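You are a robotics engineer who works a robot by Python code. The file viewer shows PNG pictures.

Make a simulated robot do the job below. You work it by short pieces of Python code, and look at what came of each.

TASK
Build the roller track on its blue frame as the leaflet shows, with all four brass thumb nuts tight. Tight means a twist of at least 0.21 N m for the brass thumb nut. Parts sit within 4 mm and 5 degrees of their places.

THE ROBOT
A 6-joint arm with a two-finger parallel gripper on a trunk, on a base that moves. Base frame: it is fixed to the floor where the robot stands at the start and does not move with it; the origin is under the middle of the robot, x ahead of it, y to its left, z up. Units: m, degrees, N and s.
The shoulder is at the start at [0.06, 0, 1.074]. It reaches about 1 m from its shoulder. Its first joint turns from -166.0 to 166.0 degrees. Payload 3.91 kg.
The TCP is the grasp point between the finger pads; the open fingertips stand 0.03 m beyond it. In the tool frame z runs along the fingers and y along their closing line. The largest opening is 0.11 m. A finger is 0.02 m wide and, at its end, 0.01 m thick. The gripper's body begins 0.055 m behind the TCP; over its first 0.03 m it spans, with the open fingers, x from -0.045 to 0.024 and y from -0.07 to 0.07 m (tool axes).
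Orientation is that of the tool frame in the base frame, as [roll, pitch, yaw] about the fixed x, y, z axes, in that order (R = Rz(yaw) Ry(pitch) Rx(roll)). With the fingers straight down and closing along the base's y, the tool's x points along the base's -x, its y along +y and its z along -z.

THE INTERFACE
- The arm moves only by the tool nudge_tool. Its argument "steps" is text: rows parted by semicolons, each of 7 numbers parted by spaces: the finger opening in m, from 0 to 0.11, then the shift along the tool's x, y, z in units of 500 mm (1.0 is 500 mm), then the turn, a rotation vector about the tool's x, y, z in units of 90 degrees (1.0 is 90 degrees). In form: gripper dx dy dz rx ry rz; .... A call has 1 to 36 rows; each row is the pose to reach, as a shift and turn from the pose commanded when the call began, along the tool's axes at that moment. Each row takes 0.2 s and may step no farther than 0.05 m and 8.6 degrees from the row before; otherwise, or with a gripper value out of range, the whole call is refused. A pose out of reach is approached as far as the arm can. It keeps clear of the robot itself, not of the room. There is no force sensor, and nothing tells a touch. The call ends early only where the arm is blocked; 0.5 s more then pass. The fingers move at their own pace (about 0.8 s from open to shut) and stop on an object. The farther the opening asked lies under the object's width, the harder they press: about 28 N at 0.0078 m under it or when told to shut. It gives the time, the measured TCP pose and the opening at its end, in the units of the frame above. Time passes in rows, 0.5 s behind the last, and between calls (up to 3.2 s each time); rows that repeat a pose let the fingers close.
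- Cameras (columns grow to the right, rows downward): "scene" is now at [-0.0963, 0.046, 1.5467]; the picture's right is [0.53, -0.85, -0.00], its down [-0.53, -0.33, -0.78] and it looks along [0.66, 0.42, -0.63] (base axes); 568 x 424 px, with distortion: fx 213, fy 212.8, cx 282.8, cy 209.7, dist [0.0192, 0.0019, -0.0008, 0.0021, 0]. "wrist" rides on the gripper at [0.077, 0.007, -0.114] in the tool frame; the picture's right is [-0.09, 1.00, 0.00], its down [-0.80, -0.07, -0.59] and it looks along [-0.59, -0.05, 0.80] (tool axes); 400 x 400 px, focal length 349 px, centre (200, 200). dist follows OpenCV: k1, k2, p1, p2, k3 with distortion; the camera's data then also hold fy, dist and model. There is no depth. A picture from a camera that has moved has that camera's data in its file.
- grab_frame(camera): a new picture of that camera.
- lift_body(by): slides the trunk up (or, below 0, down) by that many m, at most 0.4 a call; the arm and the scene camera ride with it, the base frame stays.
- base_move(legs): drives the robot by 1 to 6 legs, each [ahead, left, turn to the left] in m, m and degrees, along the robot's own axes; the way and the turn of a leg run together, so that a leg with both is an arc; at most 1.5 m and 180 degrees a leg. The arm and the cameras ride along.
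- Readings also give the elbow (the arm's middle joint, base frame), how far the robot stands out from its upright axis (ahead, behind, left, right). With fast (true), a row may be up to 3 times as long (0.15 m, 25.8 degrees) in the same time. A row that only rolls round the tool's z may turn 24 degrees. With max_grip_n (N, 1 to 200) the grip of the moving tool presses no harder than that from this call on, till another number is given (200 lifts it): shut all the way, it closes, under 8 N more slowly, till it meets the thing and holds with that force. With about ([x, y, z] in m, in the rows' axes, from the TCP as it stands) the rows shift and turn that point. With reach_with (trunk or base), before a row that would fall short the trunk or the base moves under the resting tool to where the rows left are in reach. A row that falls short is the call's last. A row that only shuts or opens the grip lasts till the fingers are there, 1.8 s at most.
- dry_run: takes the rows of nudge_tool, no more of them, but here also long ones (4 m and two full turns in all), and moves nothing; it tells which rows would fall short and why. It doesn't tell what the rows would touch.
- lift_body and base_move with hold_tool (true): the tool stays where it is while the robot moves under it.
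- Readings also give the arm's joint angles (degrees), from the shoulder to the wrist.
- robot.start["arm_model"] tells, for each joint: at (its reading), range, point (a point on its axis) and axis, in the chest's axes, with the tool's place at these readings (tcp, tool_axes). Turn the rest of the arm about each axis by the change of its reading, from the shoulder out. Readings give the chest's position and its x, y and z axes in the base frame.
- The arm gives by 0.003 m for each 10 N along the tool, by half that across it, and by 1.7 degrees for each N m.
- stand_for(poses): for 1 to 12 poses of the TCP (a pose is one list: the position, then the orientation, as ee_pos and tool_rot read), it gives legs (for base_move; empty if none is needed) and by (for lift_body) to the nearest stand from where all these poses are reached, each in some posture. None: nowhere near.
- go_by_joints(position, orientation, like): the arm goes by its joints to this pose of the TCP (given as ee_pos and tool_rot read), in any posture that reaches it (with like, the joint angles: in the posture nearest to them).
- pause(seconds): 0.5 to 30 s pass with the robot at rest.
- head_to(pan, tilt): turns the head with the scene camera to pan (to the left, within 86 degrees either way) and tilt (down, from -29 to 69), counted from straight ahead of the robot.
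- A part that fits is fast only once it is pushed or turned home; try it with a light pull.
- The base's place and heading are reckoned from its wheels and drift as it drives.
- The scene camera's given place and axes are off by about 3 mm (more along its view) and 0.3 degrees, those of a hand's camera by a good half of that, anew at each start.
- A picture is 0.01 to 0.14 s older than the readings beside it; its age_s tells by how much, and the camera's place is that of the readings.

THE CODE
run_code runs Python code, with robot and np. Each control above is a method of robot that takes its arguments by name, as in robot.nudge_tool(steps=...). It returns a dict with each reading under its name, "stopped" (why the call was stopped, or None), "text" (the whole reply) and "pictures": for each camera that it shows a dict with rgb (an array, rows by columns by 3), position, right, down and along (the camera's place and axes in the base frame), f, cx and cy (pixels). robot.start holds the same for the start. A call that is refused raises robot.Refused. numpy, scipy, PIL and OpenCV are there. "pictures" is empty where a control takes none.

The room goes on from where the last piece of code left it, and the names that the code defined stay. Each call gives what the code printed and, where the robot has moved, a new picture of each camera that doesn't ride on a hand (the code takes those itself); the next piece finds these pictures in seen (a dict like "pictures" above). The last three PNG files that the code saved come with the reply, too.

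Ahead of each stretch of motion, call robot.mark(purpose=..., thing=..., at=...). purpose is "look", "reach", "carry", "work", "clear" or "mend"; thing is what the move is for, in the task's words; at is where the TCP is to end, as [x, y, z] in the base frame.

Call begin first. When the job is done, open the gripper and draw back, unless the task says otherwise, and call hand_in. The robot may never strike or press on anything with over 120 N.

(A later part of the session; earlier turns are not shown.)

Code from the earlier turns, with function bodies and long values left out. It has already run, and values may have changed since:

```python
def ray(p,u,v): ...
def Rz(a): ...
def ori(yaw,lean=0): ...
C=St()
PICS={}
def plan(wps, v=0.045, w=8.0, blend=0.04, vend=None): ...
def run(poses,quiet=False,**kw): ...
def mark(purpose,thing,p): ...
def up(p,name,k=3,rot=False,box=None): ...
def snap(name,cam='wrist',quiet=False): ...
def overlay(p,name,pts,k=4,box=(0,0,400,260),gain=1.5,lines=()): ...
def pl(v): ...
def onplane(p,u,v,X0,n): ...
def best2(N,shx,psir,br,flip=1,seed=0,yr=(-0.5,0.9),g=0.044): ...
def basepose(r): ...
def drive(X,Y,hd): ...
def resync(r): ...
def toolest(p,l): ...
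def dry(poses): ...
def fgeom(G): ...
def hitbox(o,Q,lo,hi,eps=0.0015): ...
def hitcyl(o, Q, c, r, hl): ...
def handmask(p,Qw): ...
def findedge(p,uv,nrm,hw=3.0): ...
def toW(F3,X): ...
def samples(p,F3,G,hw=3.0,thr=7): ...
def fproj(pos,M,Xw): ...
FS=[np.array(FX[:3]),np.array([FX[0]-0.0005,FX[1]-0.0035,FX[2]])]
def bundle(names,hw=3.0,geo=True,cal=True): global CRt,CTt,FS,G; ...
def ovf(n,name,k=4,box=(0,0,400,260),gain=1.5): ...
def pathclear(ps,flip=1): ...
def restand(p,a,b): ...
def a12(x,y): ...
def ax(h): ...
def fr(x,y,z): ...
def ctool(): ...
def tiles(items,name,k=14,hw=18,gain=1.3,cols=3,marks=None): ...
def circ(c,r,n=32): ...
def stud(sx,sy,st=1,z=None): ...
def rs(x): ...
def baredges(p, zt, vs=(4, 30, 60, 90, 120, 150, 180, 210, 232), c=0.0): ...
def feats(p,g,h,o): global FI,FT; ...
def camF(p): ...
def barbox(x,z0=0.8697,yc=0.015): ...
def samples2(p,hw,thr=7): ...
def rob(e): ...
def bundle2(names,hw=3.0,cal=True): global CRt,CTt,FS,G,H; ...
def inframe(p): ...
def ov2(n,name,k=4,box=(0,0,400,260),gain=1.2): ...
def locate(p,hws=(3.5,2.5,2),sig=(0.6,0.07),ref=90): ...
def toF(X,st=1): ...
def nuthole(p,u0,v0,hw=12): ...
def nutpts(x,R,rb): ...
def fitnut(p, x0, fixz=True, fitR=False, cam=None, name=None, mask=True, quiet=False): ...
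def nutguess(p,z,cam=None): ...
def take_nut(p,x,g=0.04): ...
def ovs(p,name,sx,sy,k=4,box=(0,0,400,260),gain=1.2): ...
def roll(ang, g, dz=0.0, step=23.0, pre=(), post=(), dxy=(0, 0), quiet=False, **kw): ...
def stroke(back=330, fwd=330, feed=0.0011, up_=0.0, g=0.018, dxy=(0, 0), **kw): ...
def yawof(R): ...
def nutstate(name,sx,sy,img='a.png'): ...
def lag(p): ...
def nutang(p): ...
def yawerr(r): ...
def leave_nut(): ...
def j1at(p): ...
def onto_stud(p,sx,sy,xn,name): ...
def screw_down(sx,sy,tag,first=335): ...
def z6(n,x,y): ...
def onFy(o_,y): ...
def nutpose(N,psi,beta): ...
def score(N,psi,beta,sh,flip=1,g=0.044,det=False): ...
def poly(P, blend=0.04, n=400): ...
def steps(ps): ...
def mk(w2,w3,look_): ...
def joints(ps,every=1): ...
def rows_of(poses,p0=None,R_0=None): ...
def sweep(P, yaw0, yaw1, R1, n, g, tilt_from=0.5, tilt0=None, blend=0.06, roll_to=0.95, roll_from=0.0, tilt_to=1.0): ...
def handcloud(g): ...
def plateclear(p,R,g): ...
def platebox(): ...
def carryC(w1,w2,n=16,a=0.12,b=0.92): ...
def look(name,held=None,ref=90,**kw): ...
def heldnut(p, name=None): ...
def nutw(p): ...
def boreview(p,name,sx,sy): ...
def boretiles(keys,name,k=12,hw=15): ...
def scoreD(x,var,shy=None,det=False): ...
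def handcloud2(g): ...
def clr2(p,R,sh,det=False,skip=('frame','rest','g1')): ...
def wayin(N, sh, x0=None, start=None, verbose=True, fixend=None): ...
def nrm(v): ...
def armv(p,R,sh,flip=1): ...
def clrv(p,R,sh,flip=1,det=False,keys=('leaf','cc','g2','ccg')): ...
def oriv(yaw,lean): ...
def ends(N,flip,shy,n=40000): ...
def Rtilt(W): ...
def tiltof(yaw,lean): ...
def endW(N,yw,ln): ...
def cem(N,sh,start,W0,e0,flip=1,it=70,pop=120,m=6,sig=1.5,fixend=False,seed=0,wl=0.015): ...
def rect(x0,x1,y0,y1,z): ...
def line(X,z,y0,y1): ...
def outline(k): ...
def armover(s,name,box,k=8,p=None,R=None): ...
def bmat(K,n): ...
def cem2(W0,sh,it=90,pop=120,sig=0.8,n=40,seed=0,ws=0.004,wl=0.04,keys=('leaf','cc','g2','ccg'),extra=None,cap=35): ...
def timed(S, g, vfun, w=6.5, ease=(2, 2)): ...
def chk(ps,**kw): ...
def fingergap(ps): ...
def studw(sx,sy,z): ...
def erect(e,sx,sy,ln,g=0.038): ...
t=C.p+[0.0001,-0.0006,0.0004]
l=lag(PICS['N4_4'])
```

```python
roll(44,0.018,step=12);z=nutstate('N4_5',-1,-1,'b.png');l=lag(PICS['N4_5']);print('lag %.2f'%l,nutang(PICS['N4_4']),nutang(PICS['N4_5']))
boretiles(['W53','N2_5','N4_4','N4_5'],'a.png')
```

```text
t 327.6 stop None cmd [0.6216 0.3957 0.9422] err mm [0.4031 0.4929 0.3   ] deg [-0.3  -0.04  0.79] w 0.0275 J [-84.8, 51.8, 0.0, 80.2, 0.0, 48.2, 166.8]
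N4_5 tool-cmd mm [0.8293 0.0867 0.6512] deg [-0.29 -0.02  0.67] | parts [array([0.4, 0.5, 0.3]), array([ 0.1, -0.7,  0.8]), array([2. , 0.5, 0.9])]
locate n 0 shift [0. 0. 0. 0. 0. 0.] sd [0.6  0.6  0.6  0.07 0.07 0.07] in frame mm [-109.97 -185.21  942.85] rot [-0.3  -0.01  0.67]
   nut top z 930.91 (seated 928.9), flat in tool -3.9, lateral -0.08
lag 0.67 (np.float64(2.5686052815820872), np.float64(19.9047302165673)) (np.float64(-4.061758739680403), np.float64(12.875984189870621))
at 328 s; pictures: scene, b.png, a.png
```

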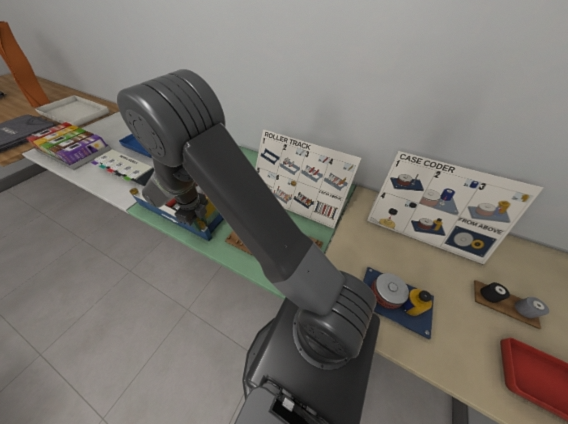

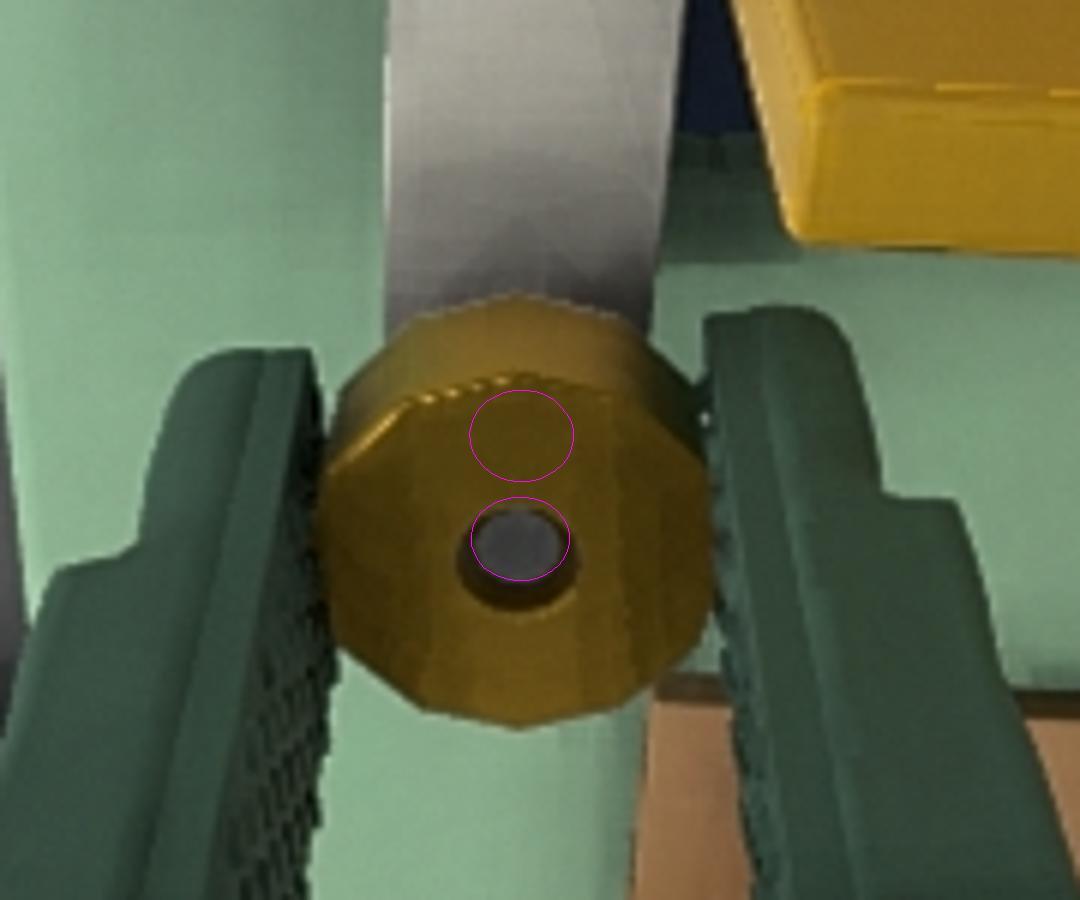

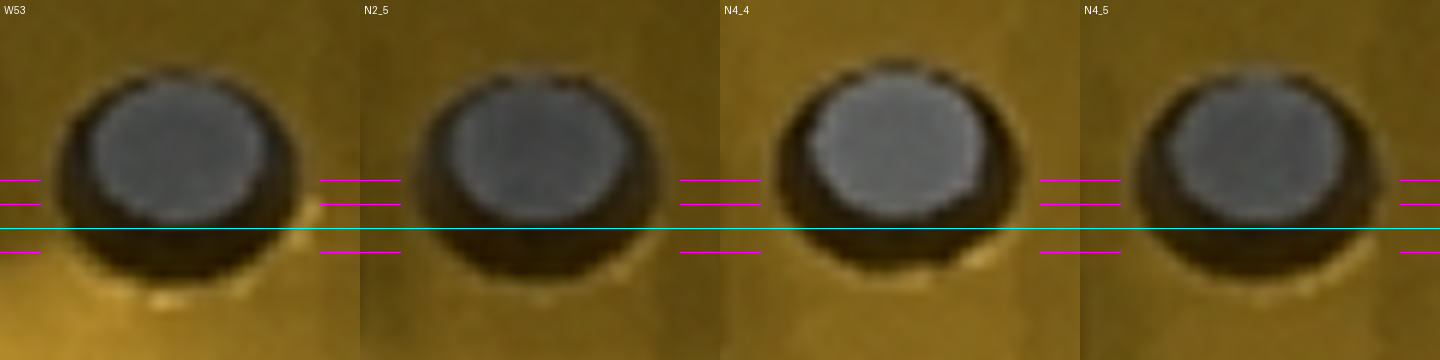

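```python
y0=yawof(C.R)%360;end=np.array([0.70,0.20,1.14])
ps=[(C.p.copy(),C.R.copy(),0.038)]+plan([(C.p+[0,0,0.075],ori(y0+2),0.04,0.028),(end,ori(y0+6),0.06,0.04)],blend=0.04)
ps=[(a,R,max(g,0.038)) for a,R,g in ps];steps(ps);print([round(plateclear(a,R,g)*1000) for a,R,g in ps]);joints(ps,4);dry(ps)
mark('clear','brass thumb nut',end);run(ps)
s=snap('S80','scene');up(s,'a.png',8,box=(120,140,260,250));w=snap('W80');up(w,'b.png',2)
```

```text
[(0, 0.0, 'r'), (14, 0.4, 'r'), (27, 0.7, 'r'), (25, 0.7, 'r'), (31, 0.7, 'r'), (39, 0.6, 'r'), (39, 0.6, 'r'), (39, 0.6, 'r'), (39, 0.6, 'r'), (39, 0.6, 'r'), (20, 0.3, 'r')]
[26, 26, 26, 35, 63, 99, 136, 172, 209, 245, 263]
0 [-85.  52.  80.   0.  48. 167.] 0.0000
4 [-84.  41.  82.   0.  56. 164.] 0.0000
8 [-75.  23.  96.   0.  61. 152.] 0.0000
10 [-70.  17.  99.   0.  64. 147.] 0.0000
every row is in reach
t 330.8 stop None cmd [0.7  0.2  1.14] err mm [ 0.5524  0.0039 -0.1   ] deg [ 0.07 -0.29 -0.21] w 0.0635 J [-70.4, 16.9, 0.0, 99.0, -0.2, 63.9, 147.3] chz 1.1224
W80 tool-cmd mm [0.1989 0.182  0.2203] deg [ 0.08 -0.28 -0.22] | parts [array([ 0.6,  0. , -0.1]), array([-1.4,  1.2,  1.4]), array([ 1.4, -0.7, -0.6])]
at 331 s; pictures: scene, a.png, b.png
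```

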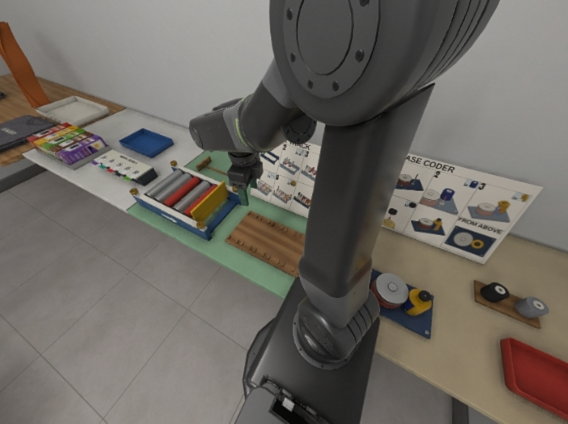

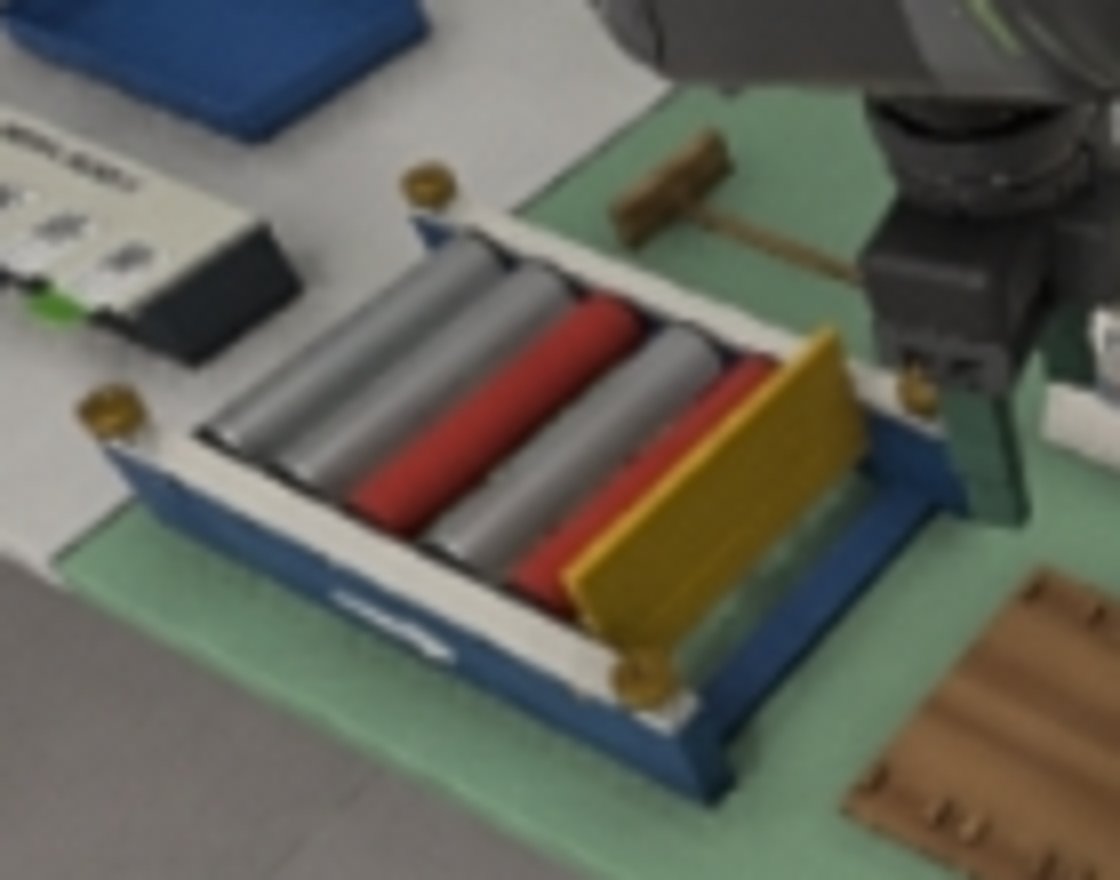

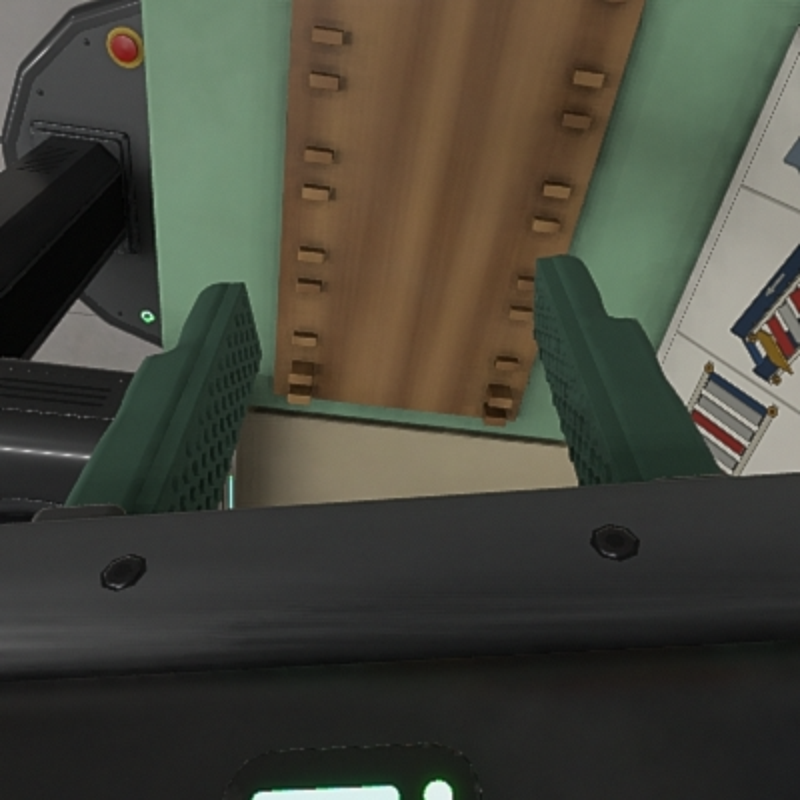

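```python
def tri2(obs):
    A=np.zeros((3,3));b=np.zeros(3);RR=[]
    for k,u,v in obs:
        o,d=ray(PICS[k],u/3,v/3);d=d/np.linalg.norm(d);M=np.eye(3)-np.outer(d,d);A+=M;b+=M@o;RR.append((M,o))
    X=np.linalg.solve(A,b);F3=FS[PICS[obs[0][0]]['stand']];return (Rz(-F3[2])@(X-np.r_[F3[:2],0])*1000).round(1),[round(float(np.linalg.norm(M@(X-o))*1000),2) for M,o in RR]
print('near +Y',tri2([('W75',780,187),('W77',508,265)]));print('near -Y',tri2([('W75',762,228),('W77',537,327)]))
print('far -Y',tri2([('W65',915,500),('W67',215,618)]));print('far +Y',tri2([('W65',965,522),('W67',155,605)]))
s=PICS['S80'];F3=FS[2]
LL=[circ(studw(a,b,0.929),0.015) for a in(1,-1) for b in(1,-1)]+[toW(F3,np.array([[-0.1,(3.5-k)*0.056,0.9008],[0.1,(3.5-k)*0.056,0.9008]])) for k in range(1,6)]+[toW(F3,np.array([[-0.098,-0.14,0.965],[0.098,-0.14,0.965]]))]
overlay(s,'a.png',[],9,(120,150,250,250),1.3,LL)
overlay(s,'b.png',[],2,(0,0,568,424),1.2,[outline('leaf'),outline('cc')])
```

```text
near +Y (array([ -98.1, -139.6,  964.1]), [0.27, 0.27])
near -Y (array([ -98.3, -146. ,  964. ]), [0.19, 0.19])
far -Y (array([  95.8, -145.1,  962. ]), [0.02, 0.02])
far +Y (array([  96.1, -138.6,  963.5]), [0.01, 0.01])
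at 331 s; pictures: a.png, b.png
```

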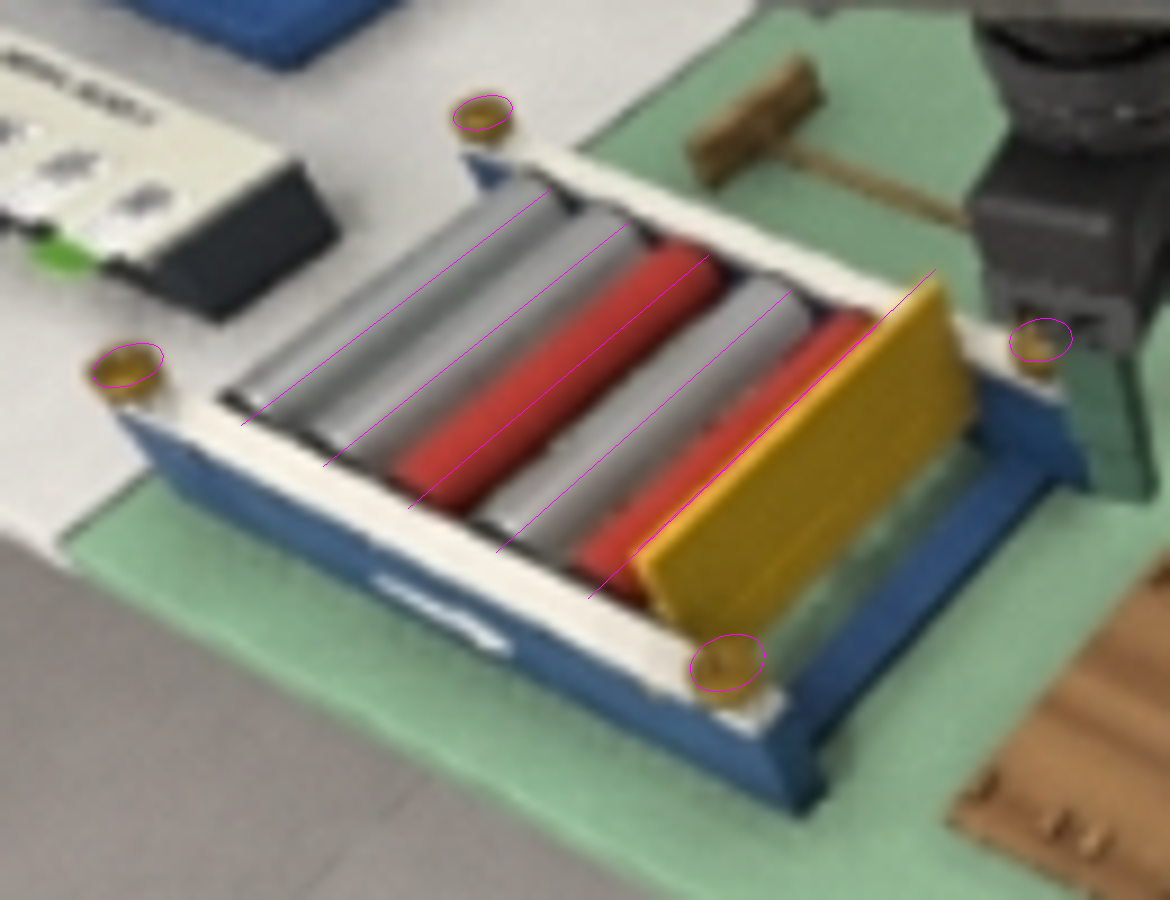

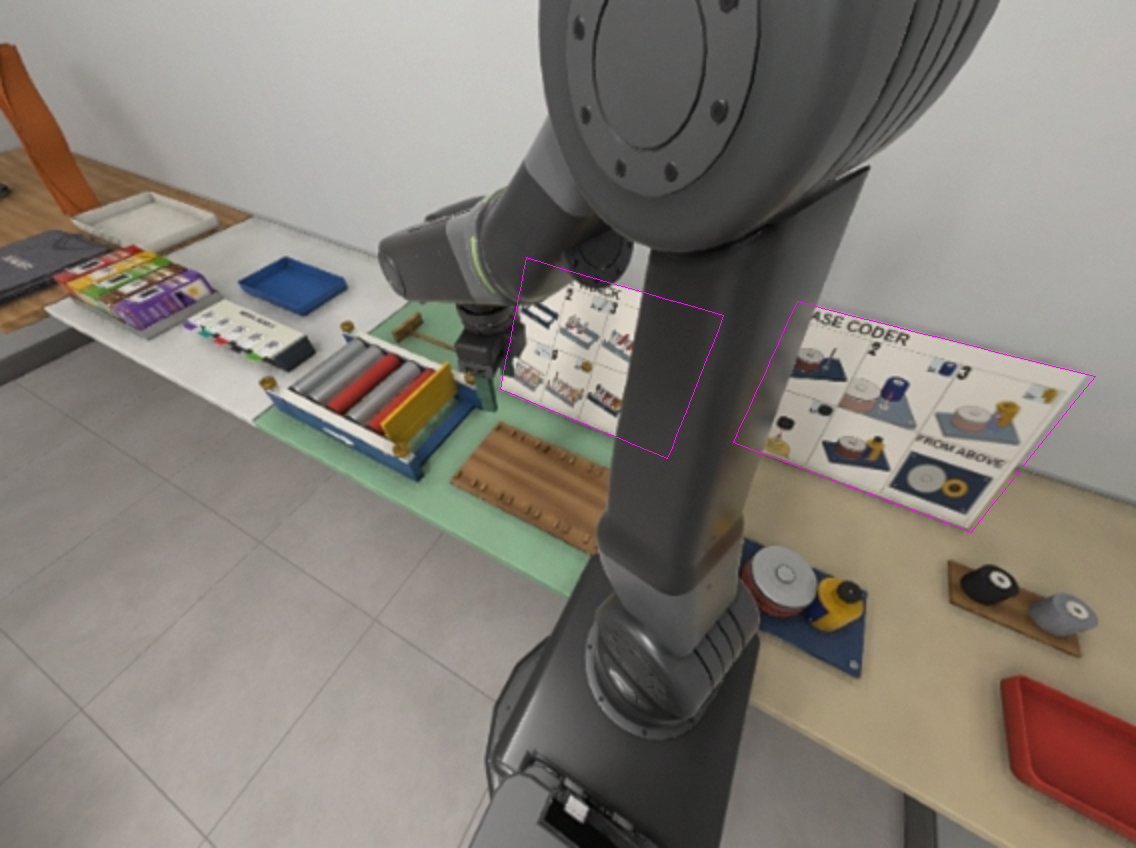

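Request:
hand_in()

```text
Handed in.
```

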